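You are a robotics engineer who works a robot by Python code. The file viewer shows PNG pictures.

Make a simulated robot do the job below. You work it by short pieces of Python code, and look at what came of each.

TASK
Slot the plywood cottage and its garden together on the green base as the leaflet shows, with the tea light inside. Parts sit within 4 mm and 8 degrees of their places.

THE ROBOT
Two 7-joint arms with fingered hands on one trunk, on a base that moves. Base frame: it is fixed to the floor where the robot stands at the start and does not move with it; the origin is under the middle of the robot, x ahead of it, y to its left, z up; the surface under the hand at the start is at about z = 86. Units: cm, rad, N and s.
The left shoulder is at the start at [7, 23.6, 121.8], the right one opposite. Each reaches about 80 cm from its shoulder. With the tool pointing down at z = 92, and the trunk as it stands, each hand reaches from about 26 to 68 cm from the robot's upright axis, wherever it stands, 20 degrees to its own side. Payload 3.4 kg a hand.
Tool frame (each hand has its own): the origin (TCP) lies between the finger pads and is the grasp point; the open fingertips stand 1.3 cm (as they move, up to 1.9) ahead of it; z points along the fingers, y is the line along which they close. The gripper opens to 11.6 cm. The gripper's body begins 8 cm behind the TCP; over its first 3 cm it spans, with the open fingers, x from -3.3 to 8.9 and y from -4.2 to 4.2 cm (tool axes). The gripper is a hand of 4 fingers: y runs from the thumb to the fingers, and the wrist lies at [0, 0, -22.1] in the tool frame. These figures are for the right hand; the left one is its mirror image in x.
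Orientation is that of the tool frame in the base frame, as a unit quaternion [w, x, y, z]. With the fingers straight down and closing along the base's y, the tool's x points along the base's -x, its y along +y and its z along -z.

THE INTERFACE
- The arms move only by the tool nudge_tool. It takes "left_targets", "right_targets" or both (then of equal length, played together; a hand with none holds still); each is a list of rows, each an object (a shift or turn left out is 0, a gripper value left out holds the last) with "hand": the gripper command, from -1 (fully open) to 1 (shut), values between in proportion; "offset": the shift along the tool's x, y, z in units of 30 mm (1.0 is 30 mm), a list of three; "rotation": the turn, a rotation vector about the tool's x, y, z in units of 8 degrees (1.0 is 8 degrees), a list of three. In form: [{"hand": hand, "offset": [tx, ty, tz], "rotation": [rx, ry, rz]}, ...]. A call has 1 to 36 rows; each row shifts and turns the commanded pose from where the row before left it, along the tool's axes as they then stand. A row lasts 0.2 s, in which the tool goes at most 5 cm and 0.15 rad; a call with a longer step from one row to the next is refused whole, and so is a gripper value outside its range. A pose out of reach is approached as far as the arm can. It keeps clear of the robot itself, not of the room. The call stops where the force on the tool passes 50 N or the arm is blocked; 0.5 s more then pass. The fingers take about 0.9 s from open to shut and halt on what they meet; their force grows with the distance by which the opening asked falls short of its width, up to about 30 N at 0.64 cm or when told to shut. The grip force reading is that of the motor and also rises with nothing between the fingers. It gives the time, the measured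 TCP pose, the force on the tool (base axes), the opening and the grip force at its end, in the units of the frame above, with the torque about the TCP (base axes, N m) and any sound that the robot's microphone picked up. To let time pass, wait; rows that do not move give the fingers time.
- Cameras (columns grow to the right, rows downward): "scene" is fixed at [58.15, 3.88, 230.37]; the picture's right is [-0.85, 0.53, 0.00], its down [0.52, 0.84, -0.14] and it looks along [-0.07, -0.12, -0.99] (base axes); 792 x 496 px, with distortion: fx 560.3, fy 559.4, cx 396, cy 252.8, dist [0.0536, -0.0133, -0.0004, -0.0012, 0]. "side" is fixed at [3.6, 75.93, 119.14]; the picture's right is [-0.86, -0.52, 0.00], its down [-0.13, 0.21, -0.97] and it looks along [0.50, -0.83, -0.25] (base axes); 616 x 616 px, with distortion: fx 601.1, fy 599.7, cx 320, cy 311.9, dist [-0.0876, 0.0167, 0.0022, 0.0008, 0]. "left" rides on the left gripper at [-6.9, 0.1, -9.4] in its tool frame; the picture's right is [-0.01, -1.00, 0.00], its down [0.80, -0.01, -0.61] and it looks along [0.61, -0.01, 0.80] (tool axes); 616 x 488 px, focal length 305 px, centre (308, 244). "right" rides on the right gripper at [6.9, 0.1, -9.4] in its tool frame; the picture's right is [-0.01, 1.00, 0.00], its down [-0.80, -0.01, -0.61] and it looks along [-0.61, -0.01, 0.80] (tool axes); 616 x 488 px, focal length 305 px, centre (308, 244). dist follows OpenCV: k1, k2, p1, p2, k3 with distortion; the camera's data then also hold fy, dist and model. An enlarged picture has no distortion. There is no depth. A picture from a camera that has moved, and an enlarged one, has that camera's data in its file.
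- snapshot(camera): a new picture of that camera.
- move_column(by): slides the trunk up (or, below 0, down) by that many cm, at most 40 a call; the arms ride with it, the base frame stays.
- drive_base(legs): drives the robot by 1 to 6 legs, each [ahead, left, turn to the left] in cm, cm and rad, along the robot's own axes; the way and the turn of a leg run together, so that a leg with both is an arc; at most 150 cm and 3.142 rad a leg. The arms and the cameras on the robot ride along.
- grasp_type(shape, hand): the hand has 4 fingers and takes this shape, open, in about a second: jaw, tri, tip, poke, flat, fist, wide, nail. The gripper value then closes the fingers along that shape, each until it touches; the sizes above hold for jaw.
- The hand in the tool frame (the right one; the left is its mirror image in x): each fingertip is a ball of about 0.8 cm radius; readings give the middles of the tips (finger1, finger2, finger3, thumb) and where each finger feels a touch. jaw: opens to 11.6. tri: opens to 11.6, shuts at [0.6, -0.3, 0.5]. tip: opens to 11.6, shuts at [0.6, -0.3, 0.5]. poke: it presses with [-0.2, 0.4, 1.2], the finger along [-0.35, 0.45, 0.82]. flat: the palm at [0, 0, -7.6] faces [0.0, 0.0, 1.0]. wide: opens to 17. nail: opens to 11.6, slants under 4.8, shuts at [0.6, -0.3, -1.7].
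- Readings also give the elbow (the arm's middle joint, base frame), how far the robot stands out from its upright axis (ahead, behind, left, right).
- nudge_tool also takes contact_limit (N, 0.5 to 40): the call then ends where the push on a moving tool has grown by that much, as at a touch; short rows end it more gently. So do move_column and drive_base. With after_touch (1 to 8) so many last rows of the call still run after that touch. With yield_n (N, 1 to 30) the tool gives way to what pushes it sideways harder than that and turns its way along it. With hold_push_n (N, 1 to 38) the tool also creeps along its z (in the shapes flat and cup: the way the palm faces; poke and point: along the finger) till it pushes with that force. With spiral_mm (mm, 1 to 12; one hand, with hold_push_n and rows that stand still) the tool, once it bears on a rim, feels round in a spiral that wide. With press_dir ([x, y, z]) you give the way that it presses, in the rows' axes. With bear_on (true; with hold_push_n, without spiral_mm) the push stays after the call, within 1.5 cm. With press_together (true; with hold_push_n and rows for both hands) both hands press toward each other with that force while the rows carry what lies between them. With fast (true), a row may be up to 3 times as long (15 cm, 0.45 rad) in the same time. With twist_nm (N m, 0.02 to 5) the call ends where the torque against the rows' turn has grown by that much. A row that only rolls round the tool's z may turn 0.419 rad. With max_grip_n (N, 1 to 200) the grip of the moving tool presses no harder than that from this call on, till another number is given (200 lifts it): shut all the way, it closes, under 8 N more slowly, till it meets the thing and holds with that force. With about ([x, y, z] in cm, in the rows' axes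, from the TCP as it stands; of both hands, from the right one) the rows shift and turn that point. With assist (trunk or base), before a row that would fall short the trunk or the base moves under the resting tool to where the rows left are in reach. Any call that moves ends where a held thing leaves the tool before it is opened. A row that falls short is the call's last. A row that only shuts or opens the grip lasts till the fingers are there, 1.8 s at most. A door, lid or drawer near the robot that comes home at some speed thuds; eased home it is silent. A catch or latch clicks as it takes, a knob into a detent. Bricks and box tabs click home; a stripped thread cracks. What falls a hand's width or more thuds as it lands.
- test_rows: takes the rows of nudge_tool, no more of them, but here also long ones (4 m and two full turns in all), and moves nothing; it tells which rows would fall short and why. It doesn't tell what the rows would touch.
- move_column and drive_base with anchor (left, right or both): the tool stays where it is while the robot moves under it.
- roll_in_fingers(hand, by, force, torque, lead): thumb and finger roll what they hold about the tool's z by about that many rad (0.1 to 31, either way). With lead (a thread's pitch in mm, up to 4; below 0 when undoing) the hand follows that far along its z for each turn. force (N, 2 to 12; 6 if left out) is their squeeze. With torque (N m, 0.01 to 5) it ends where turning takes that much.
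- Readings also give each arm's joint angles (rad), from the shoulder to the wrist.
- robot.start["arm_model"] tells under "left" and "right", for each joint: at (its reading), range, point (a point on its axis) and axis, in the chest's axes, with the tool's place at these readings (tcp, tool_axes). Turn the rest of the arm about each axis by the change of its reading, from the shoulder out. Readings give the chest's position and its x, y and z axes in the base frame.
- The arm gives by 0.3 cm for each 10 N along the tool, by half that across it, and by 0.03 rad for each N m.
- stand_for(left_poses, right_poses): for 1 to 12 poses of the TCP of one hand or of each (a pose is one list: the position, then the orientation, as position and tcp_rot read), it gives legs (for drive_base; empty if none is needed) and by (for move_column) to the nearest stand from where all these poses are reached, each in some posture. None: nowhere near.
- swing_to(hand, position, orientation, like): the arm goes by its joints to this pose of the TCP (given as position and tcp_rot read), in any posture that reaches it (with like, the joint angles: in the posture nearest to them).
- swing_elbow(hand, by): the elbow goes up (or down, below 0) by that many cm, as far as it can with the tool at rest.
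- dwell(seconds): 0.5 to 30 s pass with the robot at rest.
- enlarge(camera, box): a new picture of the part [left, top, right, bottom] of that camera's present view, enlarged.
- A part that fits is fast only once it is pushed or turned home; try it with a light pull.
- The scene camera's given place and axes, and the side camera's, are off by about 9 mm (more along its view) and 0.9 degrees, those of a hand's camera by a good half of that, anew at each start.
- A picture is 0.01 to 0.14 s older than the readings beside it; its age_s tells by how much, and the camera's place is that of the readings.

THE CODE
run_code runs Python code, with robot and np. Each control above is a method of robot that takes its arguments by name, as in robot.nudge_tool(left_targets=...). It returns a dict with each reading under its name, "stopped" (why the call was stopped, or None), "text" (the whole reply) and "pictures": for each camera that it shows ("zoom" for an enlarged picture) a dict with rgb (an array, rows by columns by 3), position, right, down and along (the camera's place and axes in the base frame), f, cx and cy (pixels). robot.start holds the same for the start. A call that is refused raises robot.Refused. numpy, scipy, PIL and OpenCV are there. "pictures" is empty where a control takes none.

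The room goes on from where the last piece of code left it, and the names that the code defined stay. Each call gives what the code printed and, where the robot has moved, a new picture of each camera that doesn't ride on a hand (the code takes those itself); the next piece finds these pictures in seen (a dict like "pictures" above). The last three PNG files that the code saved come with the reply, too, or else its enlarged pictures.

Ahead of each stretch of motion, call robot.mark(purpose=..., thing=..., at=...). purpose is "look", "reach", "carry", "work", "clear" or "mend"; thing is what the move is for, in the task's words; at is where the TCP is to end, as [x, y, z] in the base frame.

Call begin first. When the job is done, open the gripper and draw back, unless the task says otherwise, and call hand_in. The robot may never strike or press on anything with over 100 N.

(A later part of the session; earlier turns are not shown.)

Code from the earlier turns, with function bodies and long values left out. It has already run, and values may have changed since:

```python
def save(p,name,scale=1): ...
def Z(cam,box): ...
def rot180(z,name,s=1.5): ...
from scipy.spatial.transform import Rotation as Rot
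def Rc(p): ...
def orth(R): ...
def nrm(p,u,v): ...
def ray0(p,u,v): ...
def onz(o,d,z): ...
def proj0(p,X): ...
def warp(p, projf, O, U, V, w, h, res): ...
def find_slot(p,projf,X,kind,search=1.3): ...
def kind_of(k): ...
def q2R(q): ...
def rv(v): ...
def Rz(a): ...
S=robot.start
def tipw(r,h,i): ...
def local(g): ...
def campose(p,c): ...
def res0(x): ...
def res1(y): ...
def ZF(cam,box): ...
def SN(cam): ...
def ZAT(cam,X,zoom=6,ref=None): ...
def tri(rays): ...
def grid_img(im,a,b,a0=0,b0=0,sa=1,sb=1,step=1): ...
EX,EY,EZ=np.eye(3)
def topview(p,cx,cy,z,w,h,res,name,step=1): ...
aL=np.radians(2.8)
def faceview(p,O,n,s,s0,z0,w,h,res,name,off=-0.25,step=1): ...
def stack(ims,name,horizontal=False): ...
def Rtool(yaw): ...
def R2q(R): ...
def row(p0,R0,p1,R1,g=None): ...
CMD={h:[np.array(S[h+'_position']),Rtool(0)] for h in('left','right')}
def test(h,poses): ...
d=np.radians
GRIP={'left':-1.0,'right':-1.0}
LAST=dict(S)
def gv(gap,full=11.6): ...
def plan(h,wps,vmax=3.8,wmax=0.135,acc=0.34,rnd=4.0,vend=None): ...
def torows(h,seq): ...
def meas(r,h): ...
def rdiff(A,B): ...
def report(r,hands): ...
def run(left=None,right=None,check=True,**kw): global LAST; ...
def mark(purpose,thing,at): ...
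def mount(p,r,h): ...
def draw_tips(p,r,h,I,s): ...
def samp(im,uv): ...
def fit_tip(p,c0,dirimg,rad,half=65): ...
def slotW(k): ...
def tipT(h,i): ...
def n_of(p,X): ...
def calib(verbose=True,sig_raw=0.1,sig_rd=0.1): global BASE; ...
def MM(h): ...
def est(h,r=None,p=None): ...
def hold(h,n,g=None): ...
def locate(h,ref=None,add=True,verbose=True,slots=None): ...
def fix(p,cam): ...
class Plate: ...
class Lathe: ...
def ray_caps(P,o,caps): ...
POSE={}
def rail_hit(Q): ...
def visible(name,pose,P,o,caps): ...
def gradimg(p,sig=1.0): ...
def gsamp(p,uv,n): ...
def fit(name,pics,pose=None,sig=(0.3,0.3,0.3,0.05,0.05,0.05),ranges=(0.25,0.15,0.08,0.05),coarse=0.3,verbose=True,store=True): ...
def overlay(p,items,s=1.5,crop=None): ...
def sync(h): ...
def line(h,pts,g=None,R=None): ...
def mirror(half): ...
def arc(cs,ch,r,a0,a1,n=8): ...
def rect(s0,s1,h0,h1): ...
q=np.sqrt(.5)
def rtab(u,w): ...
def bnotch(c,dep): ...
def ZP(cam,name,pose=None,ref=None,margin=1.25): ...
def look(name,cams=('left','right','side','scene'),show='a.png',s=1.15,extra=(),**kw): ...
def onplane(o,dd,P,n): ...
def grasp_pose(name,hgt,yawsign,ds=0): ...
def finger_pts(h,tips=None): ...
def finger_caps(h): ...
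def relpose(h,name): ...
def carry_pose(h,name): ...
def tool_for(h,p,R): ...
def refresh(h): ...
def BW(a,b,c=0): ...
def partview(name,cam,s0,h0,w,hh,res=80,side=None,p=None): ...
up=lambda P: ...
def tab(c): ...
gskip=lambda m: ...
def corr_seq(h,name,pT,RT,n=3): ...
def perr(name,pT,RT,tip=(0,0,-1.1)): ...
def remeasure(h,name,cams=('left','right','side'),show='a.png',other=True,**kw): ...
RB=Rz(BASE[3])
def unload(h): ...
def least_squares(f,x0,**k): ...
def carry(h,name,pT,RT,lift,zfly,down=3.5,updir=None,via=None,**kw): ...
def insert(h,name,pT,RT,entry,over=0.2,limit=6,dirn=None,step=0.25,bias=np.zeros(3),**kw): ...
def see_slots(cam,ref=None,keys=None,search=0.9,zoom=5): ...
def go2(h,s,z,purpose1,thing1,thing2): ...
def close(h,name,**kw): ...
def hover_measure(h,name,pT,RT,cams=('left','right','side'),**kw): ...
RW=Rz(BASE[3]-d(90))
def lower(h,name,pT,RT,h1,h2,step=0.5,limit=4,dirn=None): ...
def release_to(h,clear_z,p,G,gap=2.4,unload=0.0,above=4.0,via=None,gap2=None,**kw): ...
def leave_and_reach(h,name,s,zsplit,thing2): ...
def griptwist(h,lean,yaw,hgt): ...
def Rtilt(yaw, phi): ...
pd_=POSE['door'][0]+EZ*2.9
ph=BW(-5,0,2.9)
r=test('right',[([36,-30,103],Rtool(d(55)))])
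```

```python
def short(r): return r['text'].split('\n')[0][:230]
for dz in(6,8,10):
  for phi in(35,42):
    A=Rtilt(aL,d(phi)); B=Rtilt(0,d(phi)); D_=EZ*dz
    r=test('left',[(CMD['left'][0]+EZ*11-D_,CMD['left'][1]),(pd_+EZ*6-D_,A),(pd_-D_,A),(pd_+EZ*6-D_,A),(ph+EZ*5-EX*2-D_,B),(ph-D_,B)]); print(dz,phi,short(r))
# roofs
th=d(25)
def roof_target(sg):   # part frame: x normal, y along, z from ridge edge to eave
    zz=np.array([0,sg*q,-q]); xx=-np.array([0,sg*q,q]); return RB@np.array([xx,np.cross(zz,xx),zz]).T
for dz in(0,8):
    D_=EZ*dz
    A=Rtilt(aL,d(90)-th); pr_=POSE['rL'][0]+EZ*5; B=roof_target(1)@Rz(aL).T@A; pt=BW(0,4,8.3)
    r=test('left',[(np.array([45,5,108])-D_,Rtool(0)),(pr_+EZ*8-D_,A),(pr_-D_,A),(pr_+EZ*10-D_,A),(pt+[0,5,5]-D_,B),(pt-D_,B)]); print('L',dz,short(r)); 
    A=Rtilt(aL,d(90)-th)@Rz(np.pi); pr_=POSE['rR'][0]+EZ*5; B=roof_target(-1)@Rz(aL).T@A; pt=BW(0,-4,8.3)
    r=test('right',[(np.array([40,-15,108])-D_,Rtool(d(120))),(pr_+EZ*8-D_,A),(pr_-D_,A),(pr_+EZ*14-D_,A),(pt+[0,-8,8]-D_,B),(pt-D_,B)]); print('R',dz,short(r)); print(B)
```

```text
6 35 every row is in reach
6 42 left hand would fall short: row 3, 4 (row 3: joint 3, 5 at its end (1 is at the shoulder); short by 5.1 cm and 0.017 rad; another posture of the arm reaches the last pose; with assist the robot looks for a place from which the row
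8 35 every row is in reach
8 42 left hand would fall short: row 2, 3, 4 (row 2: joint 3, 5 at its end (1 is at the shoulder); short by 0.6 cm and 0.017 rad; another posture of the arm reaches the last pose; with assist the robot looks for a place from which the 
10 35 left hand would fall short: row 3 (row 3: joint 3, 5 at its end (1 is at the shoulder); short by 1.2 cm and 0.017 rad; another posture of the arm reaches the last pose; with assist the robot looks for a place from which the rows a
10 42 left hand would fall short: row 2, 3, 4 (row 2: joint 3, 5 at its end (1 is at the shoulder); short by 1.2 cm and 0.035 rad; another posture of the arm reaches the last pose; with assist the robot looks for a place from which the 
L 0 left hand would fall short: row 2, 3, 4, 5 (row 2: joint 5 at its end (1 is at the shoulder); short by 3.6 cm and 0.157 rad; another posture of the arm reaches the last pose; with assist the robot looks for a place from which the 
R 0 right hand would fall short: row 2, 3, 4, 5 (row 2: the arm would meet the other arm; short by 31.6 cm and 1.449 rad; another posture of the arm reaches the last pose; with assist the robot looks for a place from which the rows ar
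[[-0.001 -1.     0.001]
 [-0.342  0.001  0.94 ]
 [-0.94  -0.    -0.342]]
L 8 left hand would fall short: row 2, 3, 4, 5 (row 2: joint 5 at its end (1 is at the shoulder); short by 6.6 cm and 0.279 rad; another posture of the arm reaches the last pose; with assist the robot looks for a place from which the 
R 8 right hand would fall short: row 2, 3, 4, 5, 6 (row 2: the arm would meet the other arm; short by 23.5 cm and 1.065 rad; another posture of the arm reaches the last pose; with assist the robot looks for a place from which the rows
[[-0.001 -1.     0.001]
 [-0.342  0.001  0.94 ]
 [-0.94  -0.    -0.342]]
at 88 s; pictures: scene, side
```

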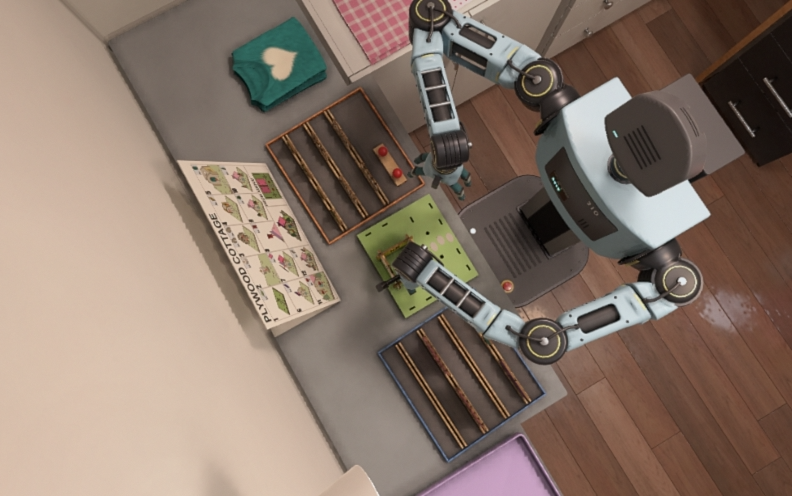

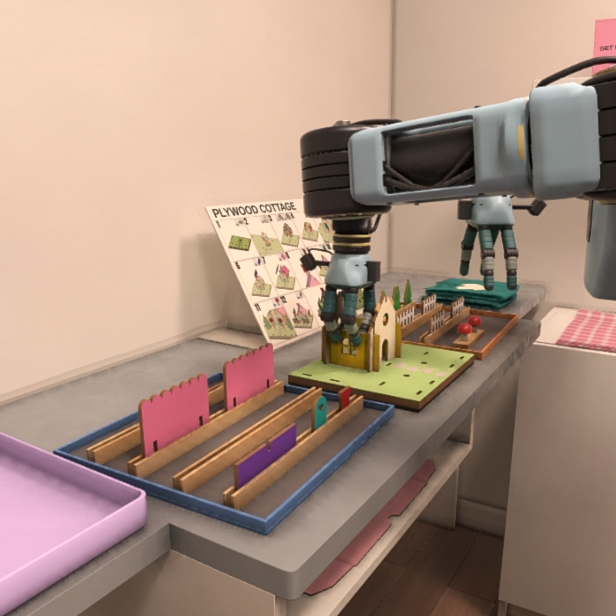

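```python
AM=S['arm_model']
def FK(h,qq,dz=0,dxy=(0,0)):
    m=AM[h]; R=np.eye(3); t=np.zeros(3); P=[];Ax=[]
    for i in range(7):
        p=R@np.array(m['point'][i])+t; a=R@np.array(m['axis'][i]); a/=np.linalg.norm(a); P.append(p); Ax.append(a)
        Q=rv(a*(qq[i]-m['at'][i])); R=Q@R; t=Q@(t-p)+p
    o=np.array([0.41+dxy[0],-0.21+dxy[1],121.85+dz]); C=orth(np.array(S['chest axes']).T)
    return C@(R@np.array(m['tcp'])+t)+o,C@R@orth(np.array(m['tool_axes']).T),np.array(P)@C.T+o,np.array(Ax)@C.T
for h in AM: 
    p,R,P,Ax=FK(h,LAST[h+'_joint angles']); print(h,p,LAST[h+'_position'],P[3],LAST[h+'_elbow'],rdiff(R,meas(LAST,h)[1]),LAST[h+'_joint angles'])
def IK(h,p,R,q0,dz=0,lim=True,it=60,dxy=(0,0),fixj=None):
    qq=np.array(q0,float); lo,hi=np.array(AM[h]['range']).T
    for _ in range(it):
        t,T,P,Ax=FK(h,qq,dz,dxy); e=np.r_[(p-t)/30,Rot.from_matrix(R@T.T).as_rotvec()]
        if np.linalg.norm(e)<1e-4: break
        J=np.r_[(np.cross(Ax,t-P)/30).T,Ax.T]
        if fixj is not None: J[:,fixj]=0
        dq=J.T@np.linalg.solve(J@J.T+1e-4*np.eye(6),e); qq=qq+dq*min(1,0.4/abs(dq).max())
        if lim: qq=np.clip(qq,lo,hi)
    return qq,np.linalg.norm(e)
def swivel(h,p,R,dz=0,dxy=(0,0),n=40,seed=0):
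    rs=np.random.RandomState(seed); lo,hi=np.array(AM[h]['range']).T; out=[]
    for _ in range(n):
        qq,e=IK(h,p,R,lo+(hi-lo)*rs.rand(7),dz,dxy=dxy,it=50)
        if e<2e-4: out.append((qq,FK(h,qq,dz,dxy)[2][3],np.minimum(qq-lo,hi-qq).min()))
    return sorted(out,key=lambda o:(o[0][5]>0,o[1][2]))
def showsw(tag,h,p,R,dz=0,k=7,**kw):
    o=swivel(h,p,R,dz,**kw); print(tag,'dz',dz,len(o))
    for e in [o[int(i)] for i in np.unique(np.linspace(0,len(o)-1,min(k,len(o))).round())] if o else []: print('   ',e[0].round(2),'elbow',e[1].round(0),'margin %.2f'%e[2])
showsw('door L','left',pd_,Rtilt(aL,d(38)),8)
A=Rtilt(aL,d(90)-th)
showsw('roof L rack','left',POSE['rL'][0]+EZ*5,A,0,k=9); showsw('roof L house','left',BW(0,4,8.3),roof_target(1)@Rz(aL).T@A,0,k=9)
A=A@Rz(np.pi)
showsw('roof R rack','right',POSE['rR'][0]+EZ*5,A,0,k=9); showsw('roof R house','right',BW(0,-4,8.3),roof_target(-1)@Rz(aL).T@A,0,k=9)
```

```text
left [48.111 -5.156 93.032] [48.23, -5.22, 93.0] [ 34.296  21.005 118.697] [34.17, 20.84, 118.63] [-0.035 -0.136  0.   ] [1.463, 0.012, -1.646, 1.199, -1.662, 1.494, -0.382]
right [ 30.822 -21.163 102.004] [30.93, -21.22, 102.06] [ 18.526 -48.458 118.365] [18.41, -48.57, 118.6] [-0.028 -0.135 -0.127] [1.154, 1.215, -1.049, 2.498, -1.559, 1.761, 2.208]
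door L dz 8 9
    [-0.42  0.34 -0.35  2.28 -0.2  -1.2   2.15] elbow [ -1.  32. 105.] margin 0.23
    [-0.56 -0.27 -0.12  2.28 -0.27 -1.06  1.53] elbow [ -5.  16. 106.] margin 0.14
    [-0.58 -0.4  -0.08  2.28 -0.27 -1.03  1.39] elbow [ -4.  13. 107.] margin 0.00
    [-0.58 -0.4  -0.08  2.28 -0.27 -1.03  1.39] elbow [ -4.  13. 107.] margin 0.00
    [-0.58 -0.4  -0.08  2.28 -0.27 -1.03  1.39] elbow [ -4.  13. 107.] margin 0.00
    [ 1.17  0.97 -2.05  2.28  0.11 -1.26 -2.88] elbow [ 23.  45. 122.] margin 0.13
    [ 1.52  0.79 -2.43  2.28  0.17 -1.22 -2.6 ] elbow [ 27.  42. 127.] margin 0.14
roof L rack dz 0 18
    [-0.22 -0.23  0.3   2.14  0.28 -0.79  1.11] elbow [ 4. 18. 95.] margin 0.17
    [-0.15 -0.4   0.4   2.14  0.32 -0.84  0.89] elbow [ 6. 14. 96.] margin 0.00
    [-0.15 -0.4   0.4   2.14  0.32 -0.84  0.89] elbow [ 6. 14. 96.] margin 0.00
    [-0.15 -0.4   0.4   2.14  0.32 -0.84  0.89] elbow [ 6. 14. 96.] margin 0.00
    [ 0.59  1.31 -1.27  2.14 -0.34 -0.87 -2.97] elbow [ 13.  49. 114.] margin 0.03
    [-0.15 -0.4   0.4   2.14 -2.82  0.85 -2.26] elbow [ 6. 14. 96.] margin 0.00
    [-0.15 -0.4   0.4   2.14 -2.82  0.85 -2.26] elbow [ 6. 14. 96.] margin 0.00
    [ 0.45  1.29 -1.12  2.14  2.81  0.86  0.13] elbow [ 13.  49. 113.] margin 0.05
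    [ 1.29  1.29 -2.03  2.14  2.79  0.93  0.38] elbow [ 16.  49. 118.] margin 0.07
roof L house dz 0 17
    [ 0.32 -0.19 -0.07  1.55  1.06 -1.61 -2.83] elbow [18. 18. 97.] margin 0.18
    [ 0.32 -0.36  0.1   1.55  0.87 -1.74 -2.92] elbow [18. 14. 98.] margin 0.04
    [ 0.48  0.31 -0.58  1.55  1.58 -1.15 -2.71] elbow [22. 30. 99.] margin 0.30
    [ 0.32 -0.38  0.11  1.55 -2.29  1.75  0.21] elbow [18. 14. 99.] margin 0.02
    [ 0.33 -0.4   0.14  1.55 -2.32  1.77  0.2 ] elbow [18. 13. 99.] margin 0.00
    [ 1.03  0.63 -1.4   1.55 -0.79  0.66  0.18] elbow [ 28.  37. 110.] margin 0.97
    [ 1.36  0.62 -1.84  1.55 -0.2   0.55 -0.2 ] elbow [ 30.  37. 116.] margin 0.72
    [ 1.6   0.52 -2.19  1.55  0.36  0.56 -0.58] elbow [ 32.  35. 121.] margin 0.38
    [ 1.83  0.3  -2.57  1.55  0.96  0.73 -0.95] elbow [ 33.  30. 126.] margin 0.00
roof R rack dz 0 11
    [ 0.27 -0.4  -0.9   1.25 -0.98 -1.07  2.67] elbow [ 15. -11.  99.] margin 0.00
    [ 0.71 -0.21 -1.38  1.25 -0.46 -1.35  3.  ] elbow [ 25. -15. 102.] margin 0.00
    [ 1.03 -0.2  -1.73  1.25 -0.08 -1.43 -3.  ] elbow [ 29. -15. 108.] margin 0.00
    [ 1.03 -0.2  -1.73  1.25 -0.08 -1.43 -3.  ] elbow [ 29. -15. 108.] margin 0.00
    [ 1.21 -0.25 -1.92  1.25  0.14 -1.42 -2.83] elbow [ 31. -14. 112.] margin 0.15
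    [ 0.28 -0.39 -0.92  1.25  2.17  1.08 -0.47] elbow [ 15. -11.  99.] margin 0.01
    [ 0.7  -0.21 -1.38  1.25  2.68  1.35 -0.14] elbow [ 24. -15. 102.] margin 0.18
    [ 0.71 -0.21 -1.39  1.25  2.68  1.35 -0.14] elbow [ 25. -15. 102.] margin 0.18
    [ 1.43 -0.35 -2.16  1.25 -2.72  1.36  0.52] elbow [ 31. -12. 117.] margin 0.05
roof R house dz 0 15
    [ 0.36  0.04  0.28  1.52  1.24 -1.94 -2.93] elbow [ 19. -26.  97.] margin 0.07
    [ 0.38 -0.02  0.34  1.52  1.17 -1.99 -2.96] elbow [ 20. -24.  97.] margin 0.01
    [ 0.46  0.78 -0.53  1.52  2.07 -1.27 -2.99] elbow [ 18. -42. 105.] margin 0.01
    [ 1.28  1.03 -1.74  1.53  2.86 -0.95  2.86] elbow [ 23. -46. 117.] margin 0.00
    [ 0.38 -0.03  0.35  1.52 -1.99  2.01  0.18] elbow [ 20. -24.  97.] margin 0.00
    [ 0.65  0.93 -0.86  1.52 -0.83  1.13  0.04] elbow [ 20. -44. 109.] margin 0.88
    [ 1.22  1.03 -1.66  1.52 -0.34  0.96 -0.25] elbow [ 22. -46. 116.] margin 0.91
    [ 1.79  0.84 -2.5   1.52  0.32  0.96 -0.67] elbow [ 27. -43. 124.] margin 0.07
    [ 1.83  0.81 -2.57  1.52  0.39  0.97 -0.72] elbow [ 27. -42. 125.] margin 0.00
at 88 s; pictures: none, as the robot has not moved
```

```python
u=unload('left'); c,C=CMD['left']
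mark('clear','left side wall',c+EZ*(7+u))
r=run(left=[(c+EZ*u,C,gv(2.0))])
def column(by):
    global LAST
    r=robot.move_column(by=by); LAST=r
    for h in CMD: CMD[h][0]=CMD[h][0]+EZ*by
    report(r,CMD); print(r['chest position']); return r
column(7)
PHI=d(35); A=Rtilt(aL,PHI); pd_=POSE['door'][0]+EZ*2.9
c,C=CMD['left']; mark('reach','door',pd_+EZ*6.5)
sl=plan('left',[(c+EZ*1.5,C,None),(c+EZ*4,None,None),(pd_+EZ*6.5,A,gv(7))],rnd=2)
sr=plan('right',[([37,-30,104],Rtool(d(58)),None)])
r=run(sl,sr); print(r['left_joint angles'])
LAST=r=robot.grasp_type(shape='tip',hand='left'); GRIP['left']=-1.0; report(r,['left']); print(r['left_fingertips'])
save(SN('left'),'a.png',1.5); save(ZAT('side',CMD['left'][0],4),'b.png',1.5)
```

```text
left t=89.0 pos [48.17 -5.17 92.99] meas-cmd [ 0.008  0.008 -0.141] rot [-0.03  0.01 -0.34] F [-0.9, -0.4, 0.2] T [-0.01, -0.01, 0.02] gap 1.86 gf 0.1
   > left joints allow a turn about the tool's z of: [2.618, -3.316]
left t=90.4 pos [ 48.16  -5.24 100.  ] meas-cmd [-0.002 -0.062 -0.131] rot [-0.03  0.12 -0.34] F [-0.1, 0.3, 1.1] T [0.01, 0.0, -0.02] gap 2.16 gf 0.1
right t=90.4 pos [ 30.91 -21.34 109.13] meas-cmd [-0.09 -0.34  0.13] rot [0.   0.   0.02] F [0.7, -0.9, 0.5] T [0.0, -0.01, 0.02] gap 11.6 gf 0.1
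[0.36, -0.12, 128.94]
left t=93.2 pos [39.45 18.39 96.86] meas-cmd [-0.006 -0.024 -0.158] rot [-0.15  0.3  -0.44] F [0.1, 0.2, -0.1] T [-0.01, 0.0, 0.01] gap 6.86 gf 0.1
right t=93.2 pos [ 36.94 -30.15 104.07] meas-cmd [-0.06 -0.15  0.07] rot [-0.14 -0.21 -0.36] F [0.3, 0.0, -0.1] T [0.0, 0.0, 0.01] gap 11.6 gf 0.1
   > left joints allow a turn about the tool's z of: [3.491, -3.142]
   > right joints allow a turn about the tool's z of: [1.571, -4.363]
[1.487, 1.052, -2.101, 2.468, -2.724, 1.293, 0.182]
left t=94.1 pos [39.45 18.41 96.84] meas-cmd [-0.006 -0.004 -0.178] rot [-0.15  0.3  -0.44] F [0.3, -0.4, 0.9] T [0.03, -0.02, -0.01] gap 11.46 gf 0.1
[[-1.9, 6.63, 0.47], [1.93, 6.55, 0.51], [1.89, -6.62, 0.49], [-1.9, -6.66, 0.39]]
at 94 s; pictures: scene, side, a.png, b.png
```

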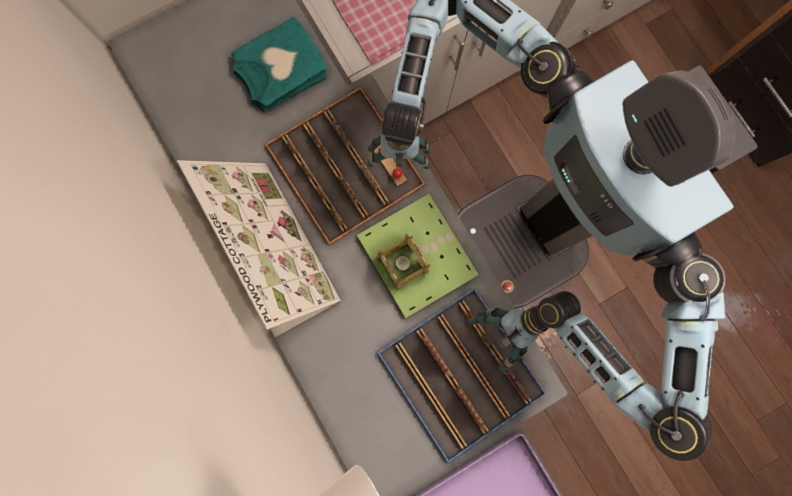

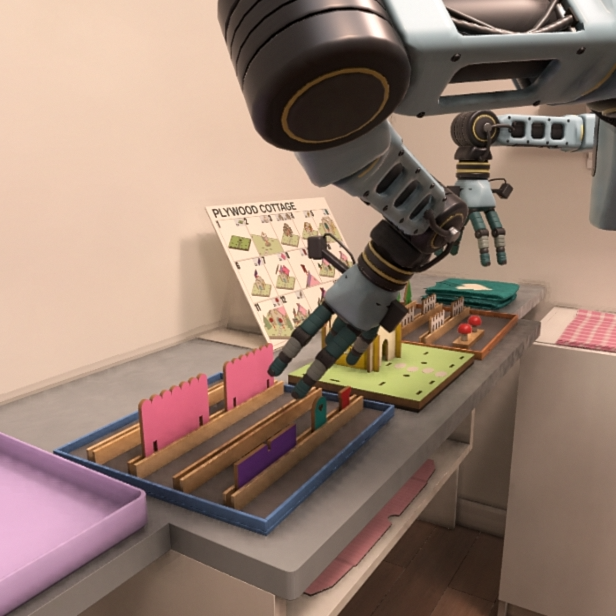

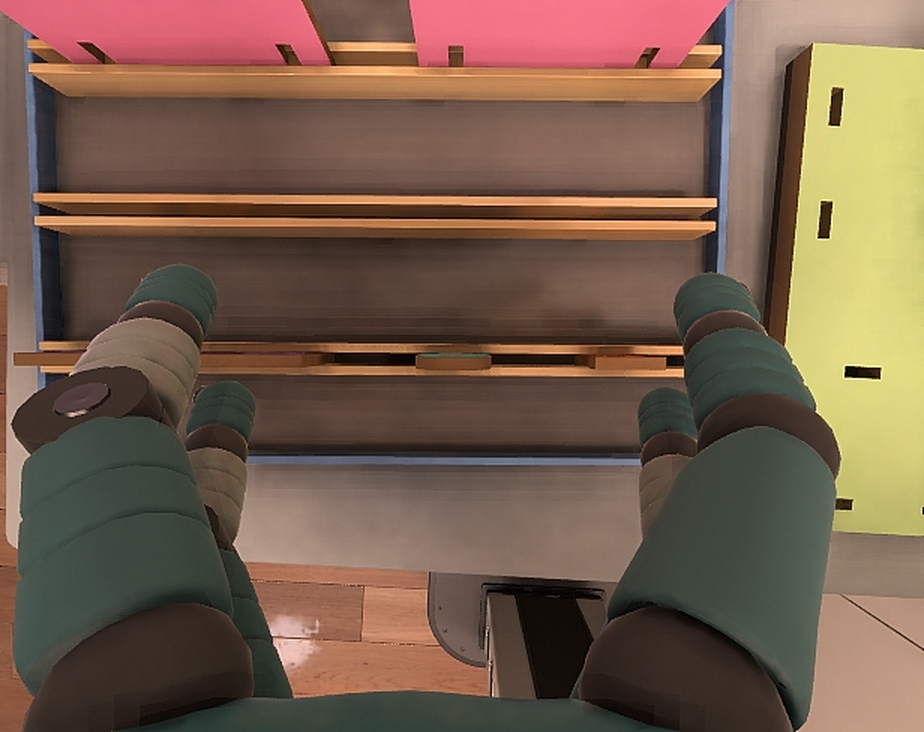

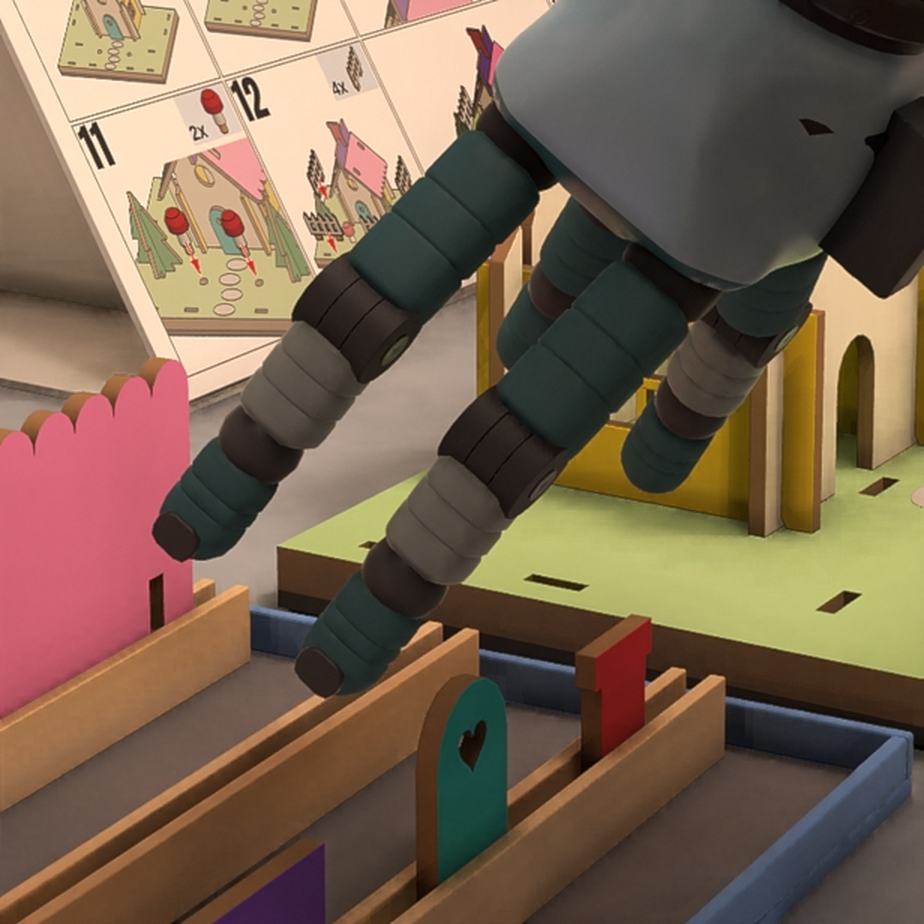

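```python
c,C=CMD['left']; mark('reach','door',c-EZ*2)
r=run(left=[(c-EZ*0.5,C,gv(9)),(c-EZ*1.2,C,gv(6.5)),(c-EZ*1.8,C,gv(4.4)),(c-EZ*2,C,gv(4.4))]); print(r['left_fingertips'])
save(SN('left'),'a.png',1.5); save(ZAT('side',CMD['left'][0],4),'b.png',1.5)
```

```text
left t=96.2 pos [39.69 18.56 94.83] meas-cmd [ 0.234  0.146 -0.188] rot [-0.32 -0.06 -0.26] F [0.2, -0.1, 0.1] T [0.0, 0.01, 0.02] gap 4.38 gf 0.0
   > left joints allow a turn about the tool's z of: [3.491, -2.967]
[[-1.93, 3.03, 0.45], [1.94, 2.95, 0.58], [1.85, -2.89, 0.44], [-1.84, -2.97, 0.48]]
at 96 s; pictures: scene, side, a.png, b.png
```

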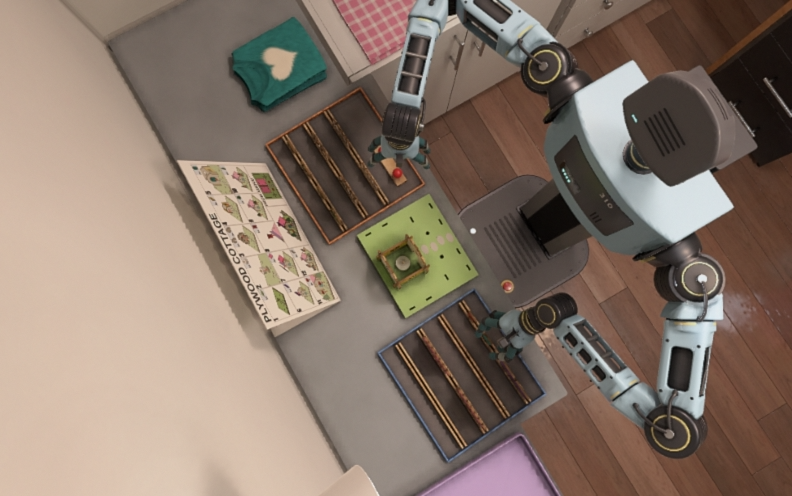

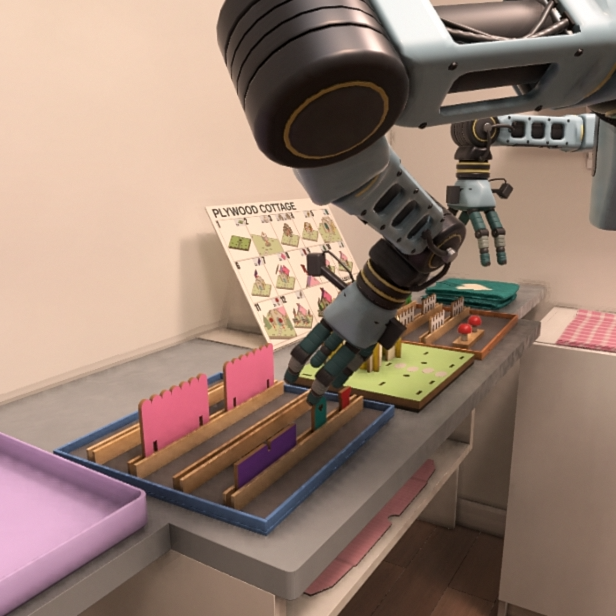

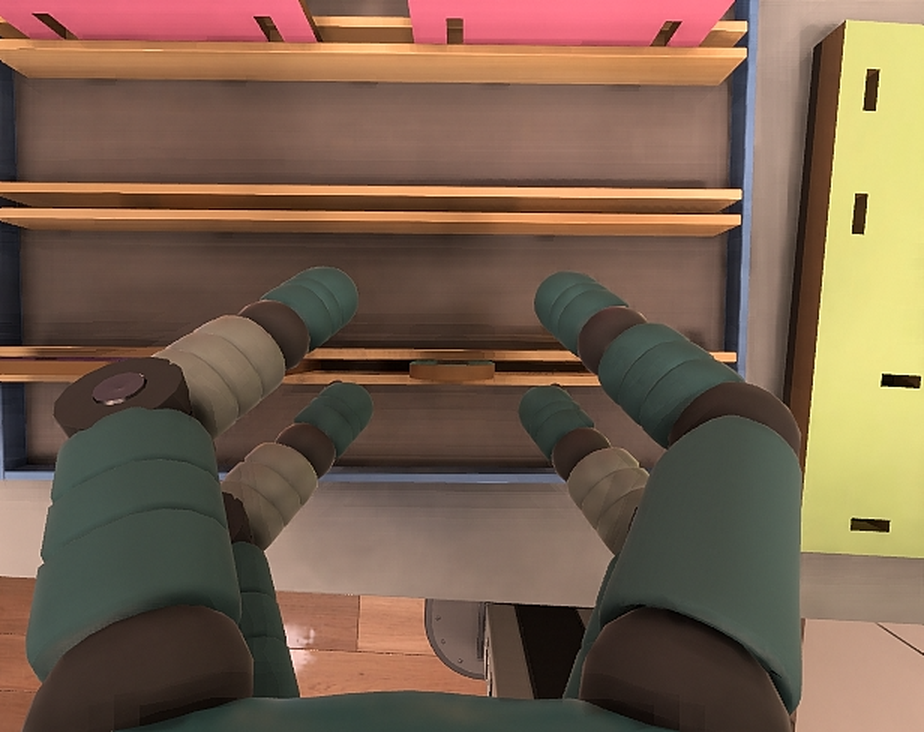

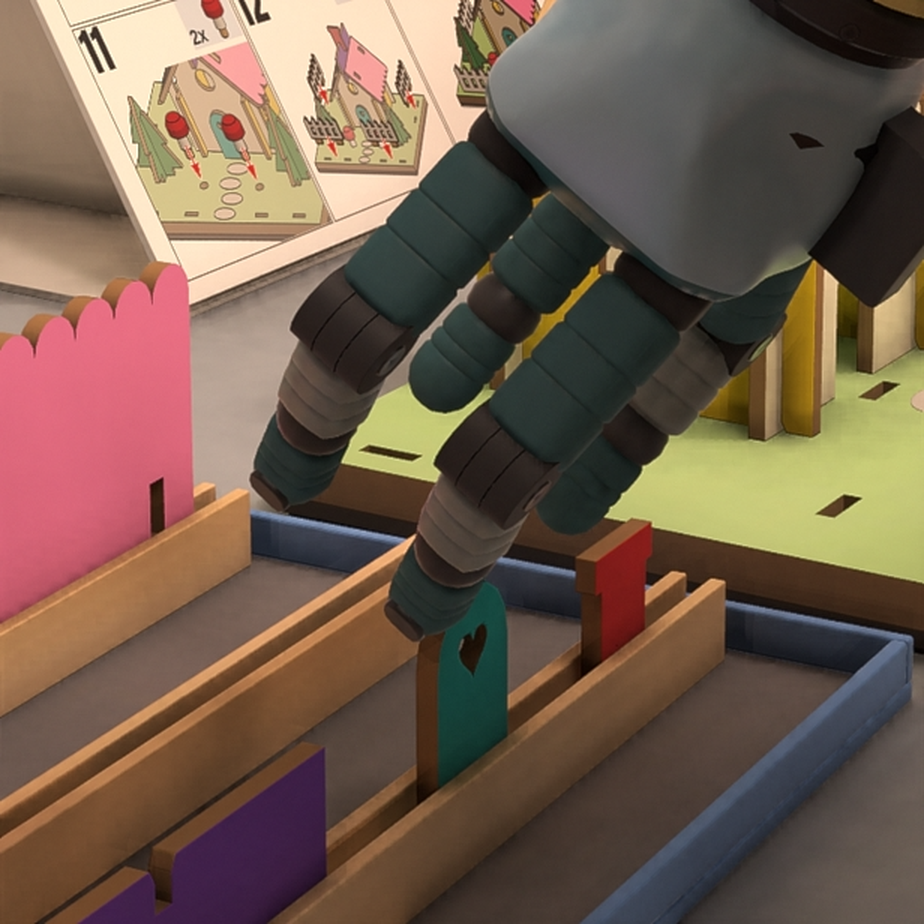

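```python
t,T=locate('left'); look('door',cams=('left','side','scene'),coarse=0.2,show=None)
def pair_pose(name,local,G,h):
    t,R=POSE[name]; return t+R@np.array(local)-G@np.array([-1.9 if h=='left' else 1.9,0,0.42])
p=pair_pose('door',(-0.1,0,3.45),A,'left'); err=t-CMD['left'][0]; print(p,err)
mark('reach','door',p)
s=plan('left',[(p-err+EZ*2.2,A,None),(p-err,A,gv(4.0))],vmax=1.5)
r=run(left=s)
t,T=locate('left'); look('door',cams=('left','side'),coarse=0.2)
print('pair in door frame',POSE['door'][1].T@(t+T@np.array([-1.9,0,0.42])-POSE['door'][0]))
```

```text
left located with ['fLo', 'tL', 'sLb', 'sLf'] cost 2.6 tcp [39.619 18.534 94.906] vs est [-0.013  0.062 -0.025] vs cmd [ 0.163  0.121 -0.112] [-0.32  0.08 -0.41]
door pos [39.463 18.393 87.678] moved [ 0.008 -0.016  0.059] [-0.15  0.06  0.07] sd [0.015 0.024 0.077] [0.72 0.34 0.21] | left 20/20 0.03mm side 38/39 0.02mm scene 23/23 0.15mm
[37.559 18.31  90.382] [ 0.163  0.121 -0.112]
left t=98.4 pos [37.48 17.97 90.49] meas-cmd [ 0.084 -0.22  -0.004] rot [ 0.08  0.2  -0.01] F [-0.1, -0.7, 0.4] T [0.03, -0.01, 0.01] gap 4.09 gf 0.1
   > left joints allow a turn about the tool's z of: [0.0, 0.0]
left located with [] cost 0.0 tcp [37.512 17.992 90.562] vs est [0. 0. 0.] vs cmd [ 0.116 -0.197  0.068] [ 0.08  0.3  -0.05]
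door pos [39.467 18.404 87.589] moved [-0.02   0.029 -0.089] [-0.55 -0.75  0.05] sd [0.015 0.03  0.163] [1.27 0.2  0.26] | left 24/24 0.04mm side 24/24 0.04mm
pair in door frame [-0.115 -0.365  3.707]
at 98 s; pictures: scene, side, a.png
```

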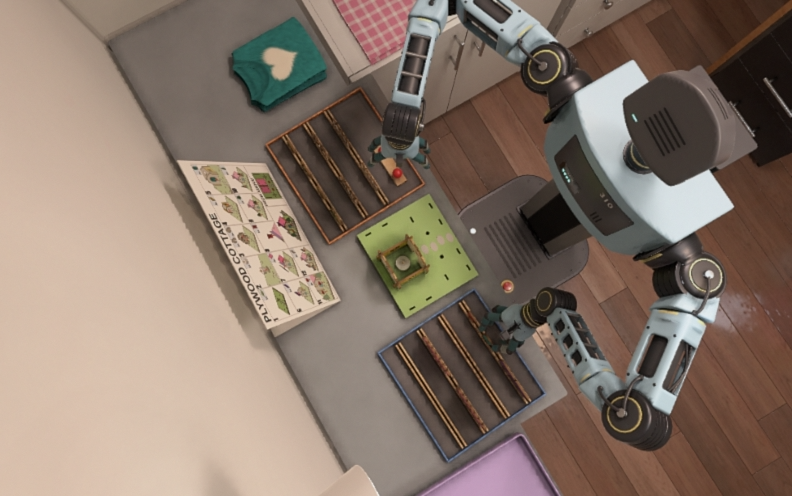

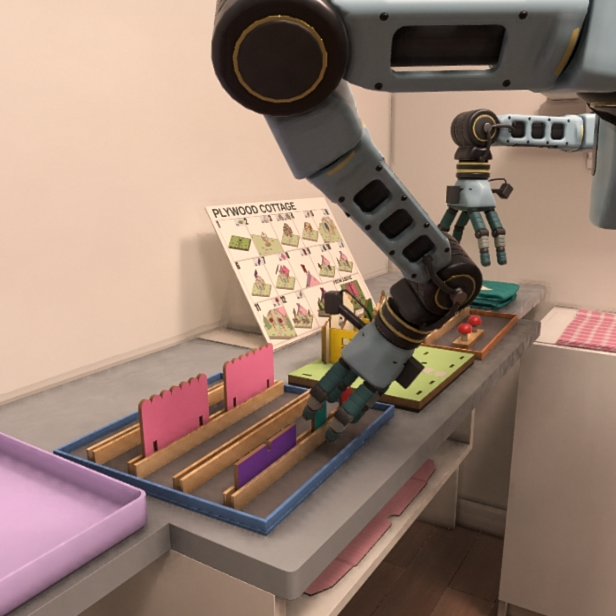

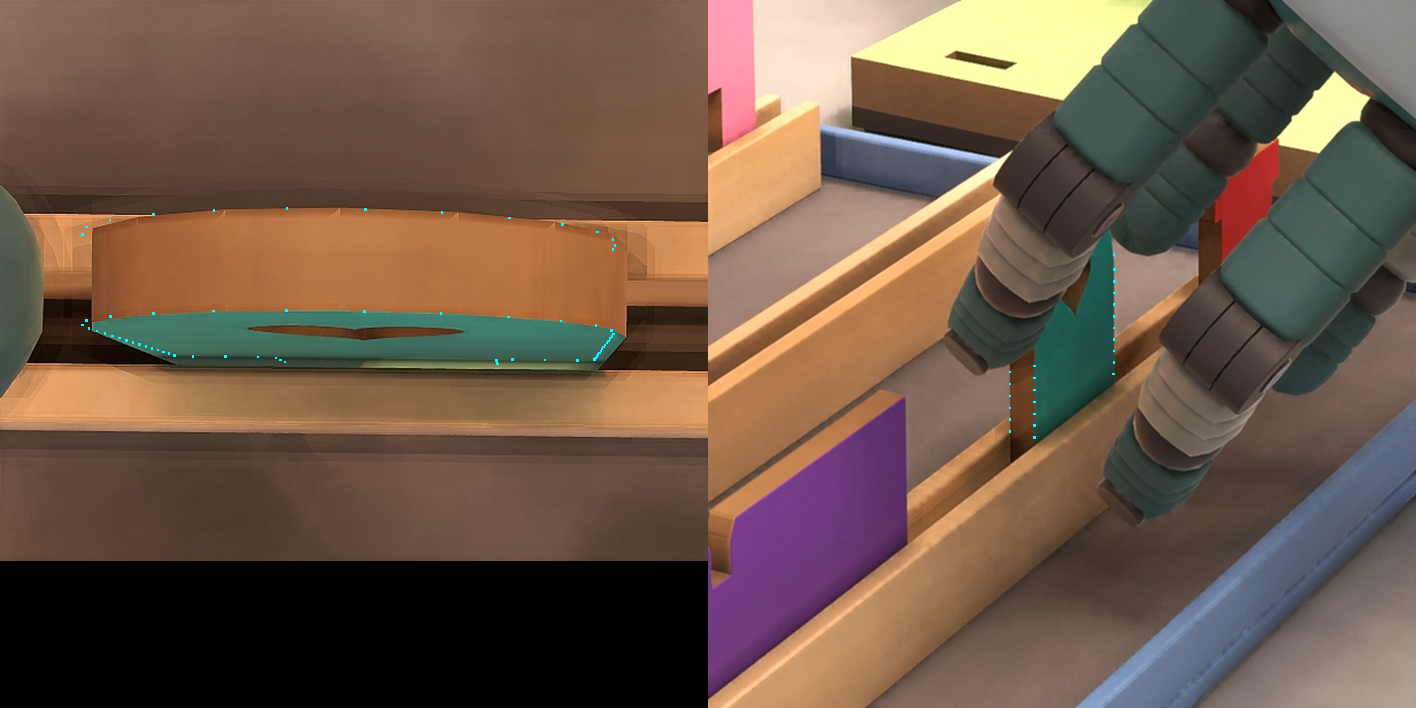

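```python
c,C=CMD['left']; c1=c+np.array([0,0.25,-0.15]); mark('reach','door',c1)
r=run(left=[(c1,C,gv(3.6)),(c1,C,1.0)],max_grip_n=14); print(r['left_fingertips'],r['left_joint angles'])
t,T=locate('left'); look('door',cams=('left','side'),coarse=0.3,sig=(.1,.2,.05,.02,.02,.02))
print('pair in door frame',POSE['door'][1].T@(t+T@np.array([-1.9,0,0.42])-POSE['door'][0])); save(SN('left'),'b.png',1.5)
```

```text
left hand would fall short: row 1 (row 1: joint 3, 5 at its end (1 is at the shoulder); short by 0.5 cm and 0.017 rad; another posture of the arm reaches the last pose; with assist the robot looks for a place from which the rows are in reach)
left fingertips at the last pose, as now bent (base frame): [[39.2, 21.3, 90.9], [36.1, 21.2, 88.7], [36.3, 15.6, 88.8], [39.5, 15.6, 90.9]]
Traceback (most recent call last):
  File "code58", line 3, in <module>
    r=run(left=[(c1,C,gv(3.6)),(c1,C,1.0)],max_grip_n=14); print(r['left_fingertips'],r['left_joint angles'])
  File "code17", line 49, in run
    if 'every row is in reach' not in t['text']: print(t['text']); raise RuntimeError('out of reach')
                                                                   ^^^^^^^^^^^^^^^^^^^^^^^^^^^^^^^^^^
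RuntimeError: out of reach
at 98 s; pictures: scene, side
```

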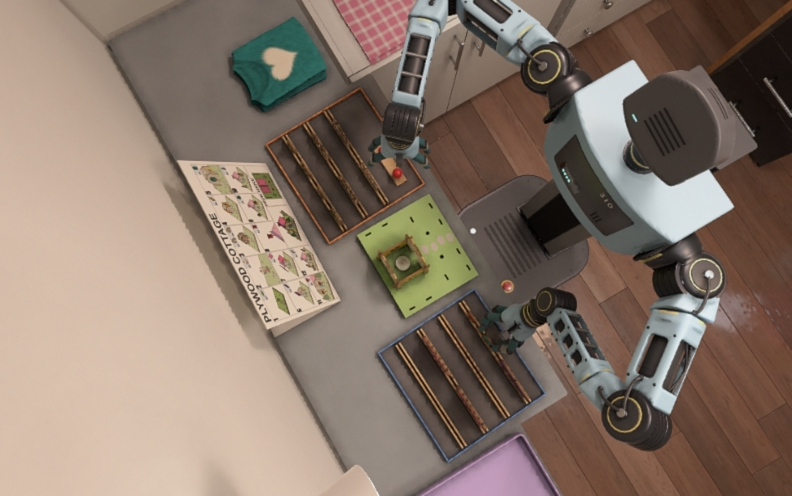

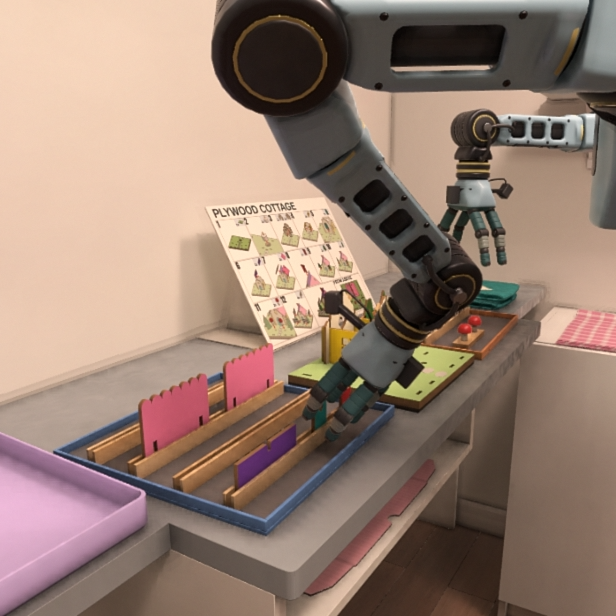

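```python
print(LAST['left_joint angles'])
c,C=CMD['left']; pp=np.array([-1.9,0,0.42]); C1=Rtilt(aL,d(32.5)); c1=c+C@pp+np.array([0,0.2,-0.12])-C1@pp; mark('reach','door',c1)
r=run(left=[(c1,C1,gv(4.0)),(c1,C1,gv(3.7))]); print(r['left_joint angles'])
t,T=locate('left'); look('door',cams=('left','side'),coarse=0.2,sig=(.03,.03,.03,.005,.005,.005))
print('pair in door frame',POSE['door'][1].T@(t+T@pp-POSE['door'][0])); save(SN('left'),'b.png',1.5)
```

```text
[1.677, 0.686, -2.557, 2.351, -2.873, 1.204, 0.658]
left t=99.3 pos [37.41 18.19 90.33] meas-cmd [ 0.045 -0.198 -0.123] rot [-0.22  0.08  0.  ] F [-0.5, -0.2, -0.5] T [0.0, 0.02, 0.0] gap 3.47 gf 0.1
   > left joints allow a turn about the tool's z of: [3.491, -2.618]
[1.681, 0.724, -2.545, 2.344, -2.838, 1.159, 0.609]
left located with [] cost 0.0 tcp [37.453 18.205 90.373] vs est [0. 0. 0.] vs cmd [ 0.088 -0.183 -0.08 ] [-0.22  0.1  -0.1 ]
door pos [39.448 18.422 87.587] moved [-0.011  0.019 -0.002] [-0.    0.21  0.25] sd [0.007 0.018 0.03 ] [0.28 0.16 0.2 ] | left 24/24 0.08mm side 22/22 0.09mm
pair in door frame [-0.135 -0.163  3.45 ]
at 99 s; pictures: scene, side, a.png, b.png
```

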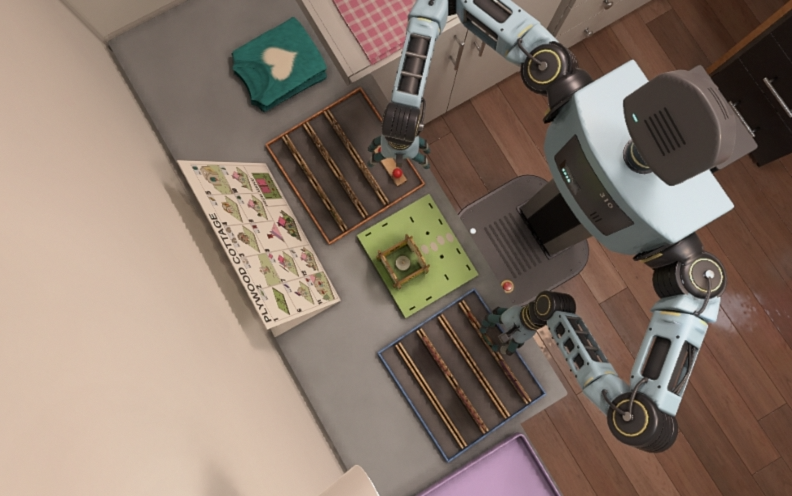

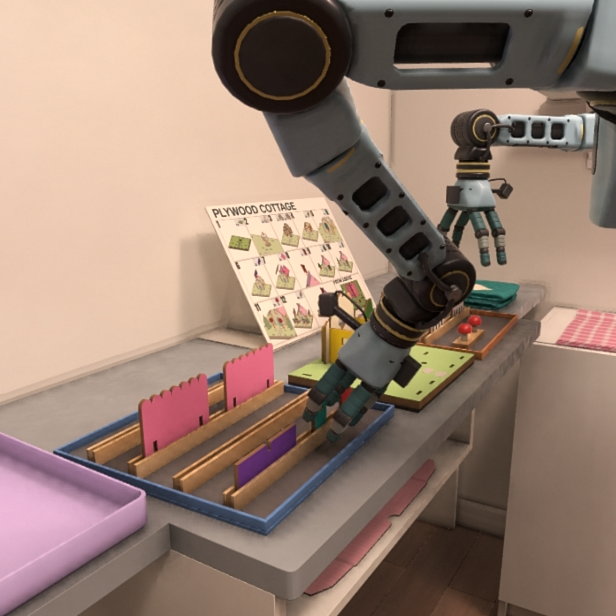

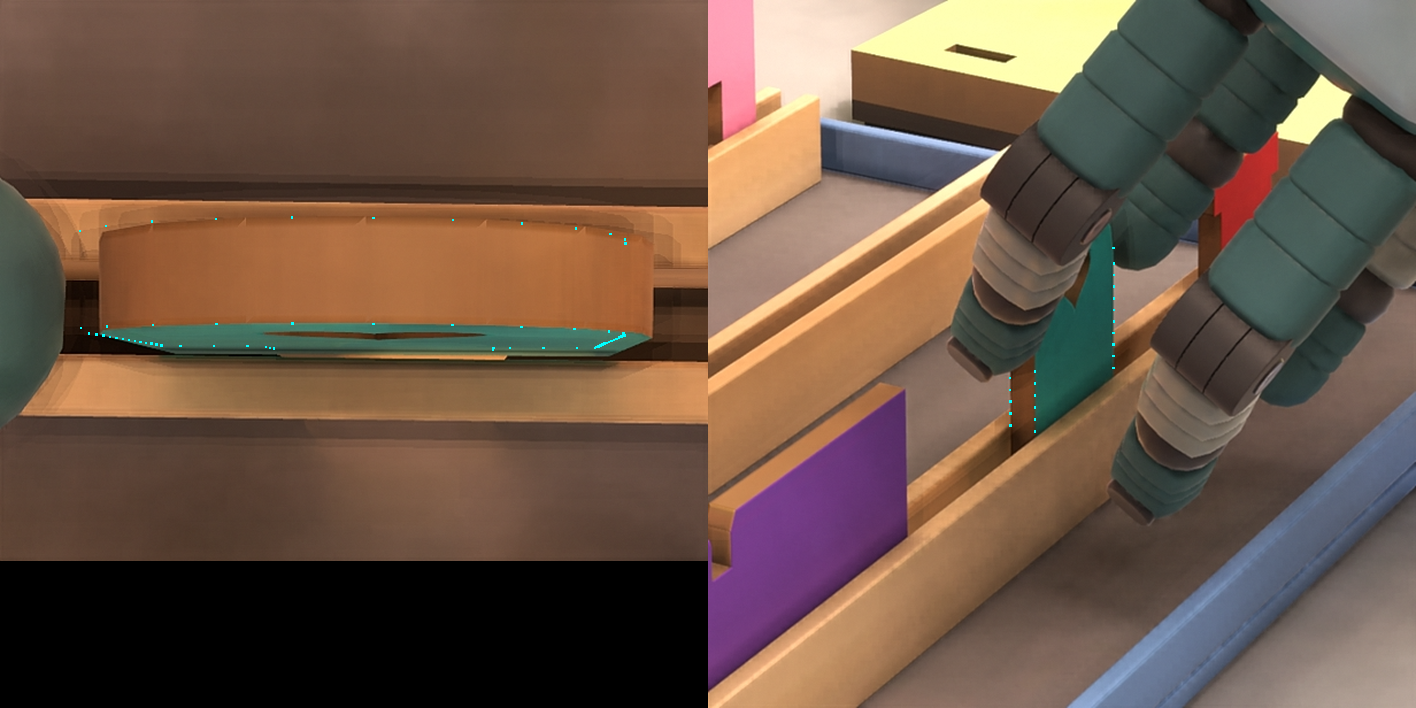

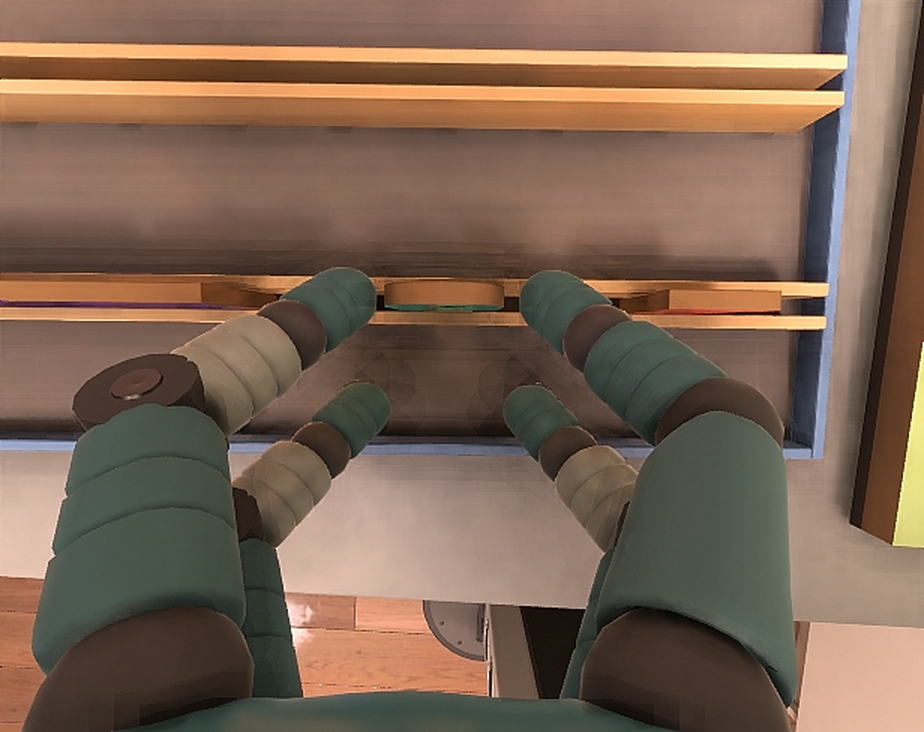

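```python
r=run(left=hold('left',1,1.0),max_grip_n=14); print(r['left_fingertips'])
t,T=locate('left'); look('door',cams=('left','side'),coarse=0.3,sig=(.1,.2,.03,.02,.02,.02))
print('pair in door frame',POSE['door'][1].T@(t+T@pp-POSE['door'][0])); save(SN('left'),'b.png',1.5)
```

```text
left t=100.6 pos [37.41 18.2  90.33] meas-cmd [ 0.045 -0.188 -0.123] rot [-0.26 -0.03 -0.25] F [0.7, 0.5, 0.6] T [0.01, 0.01, 0.01] gap 1.93 gf 0.1
   > left_mean force: [0.18, -0.07, 0.03]
   > left_touch: [[-1.81, 1.55, 0.51], -, -, [-1.8, -1.5, 0.66]]
   > right_mean force: [0.0, -0.16, 0.4]
   > left joints allow a turn about the tool's z of: [3.491, -2.618]
[[-1.91, 2.29, 0.54], [1.93, 1.17, 0.53], [1.94, -0.87, 0.38], [-1.96, -2.21, 0.5]]
left located with [] cost 0.0 tcp [37.454 18.214 90.373] vs est [0. 0. 0.] vs cmd [ 0.089 -0.174 -0.08 ] [-0.23  0.04 -0.23]
door pos [39.472 18.418 87.588] moved [ 0.035 -0.017  0.001] [0.38 0.38 0.23] sd [0.007 0.021 0.03 ] [0.95 0.17 0.25] | left 24/24 0.04mm side 20/20 0.04mm
pair in door frame [-0.18  -0.129  3.45 ]
at 101 s; pictures: scene, side, a.png, b.png
```

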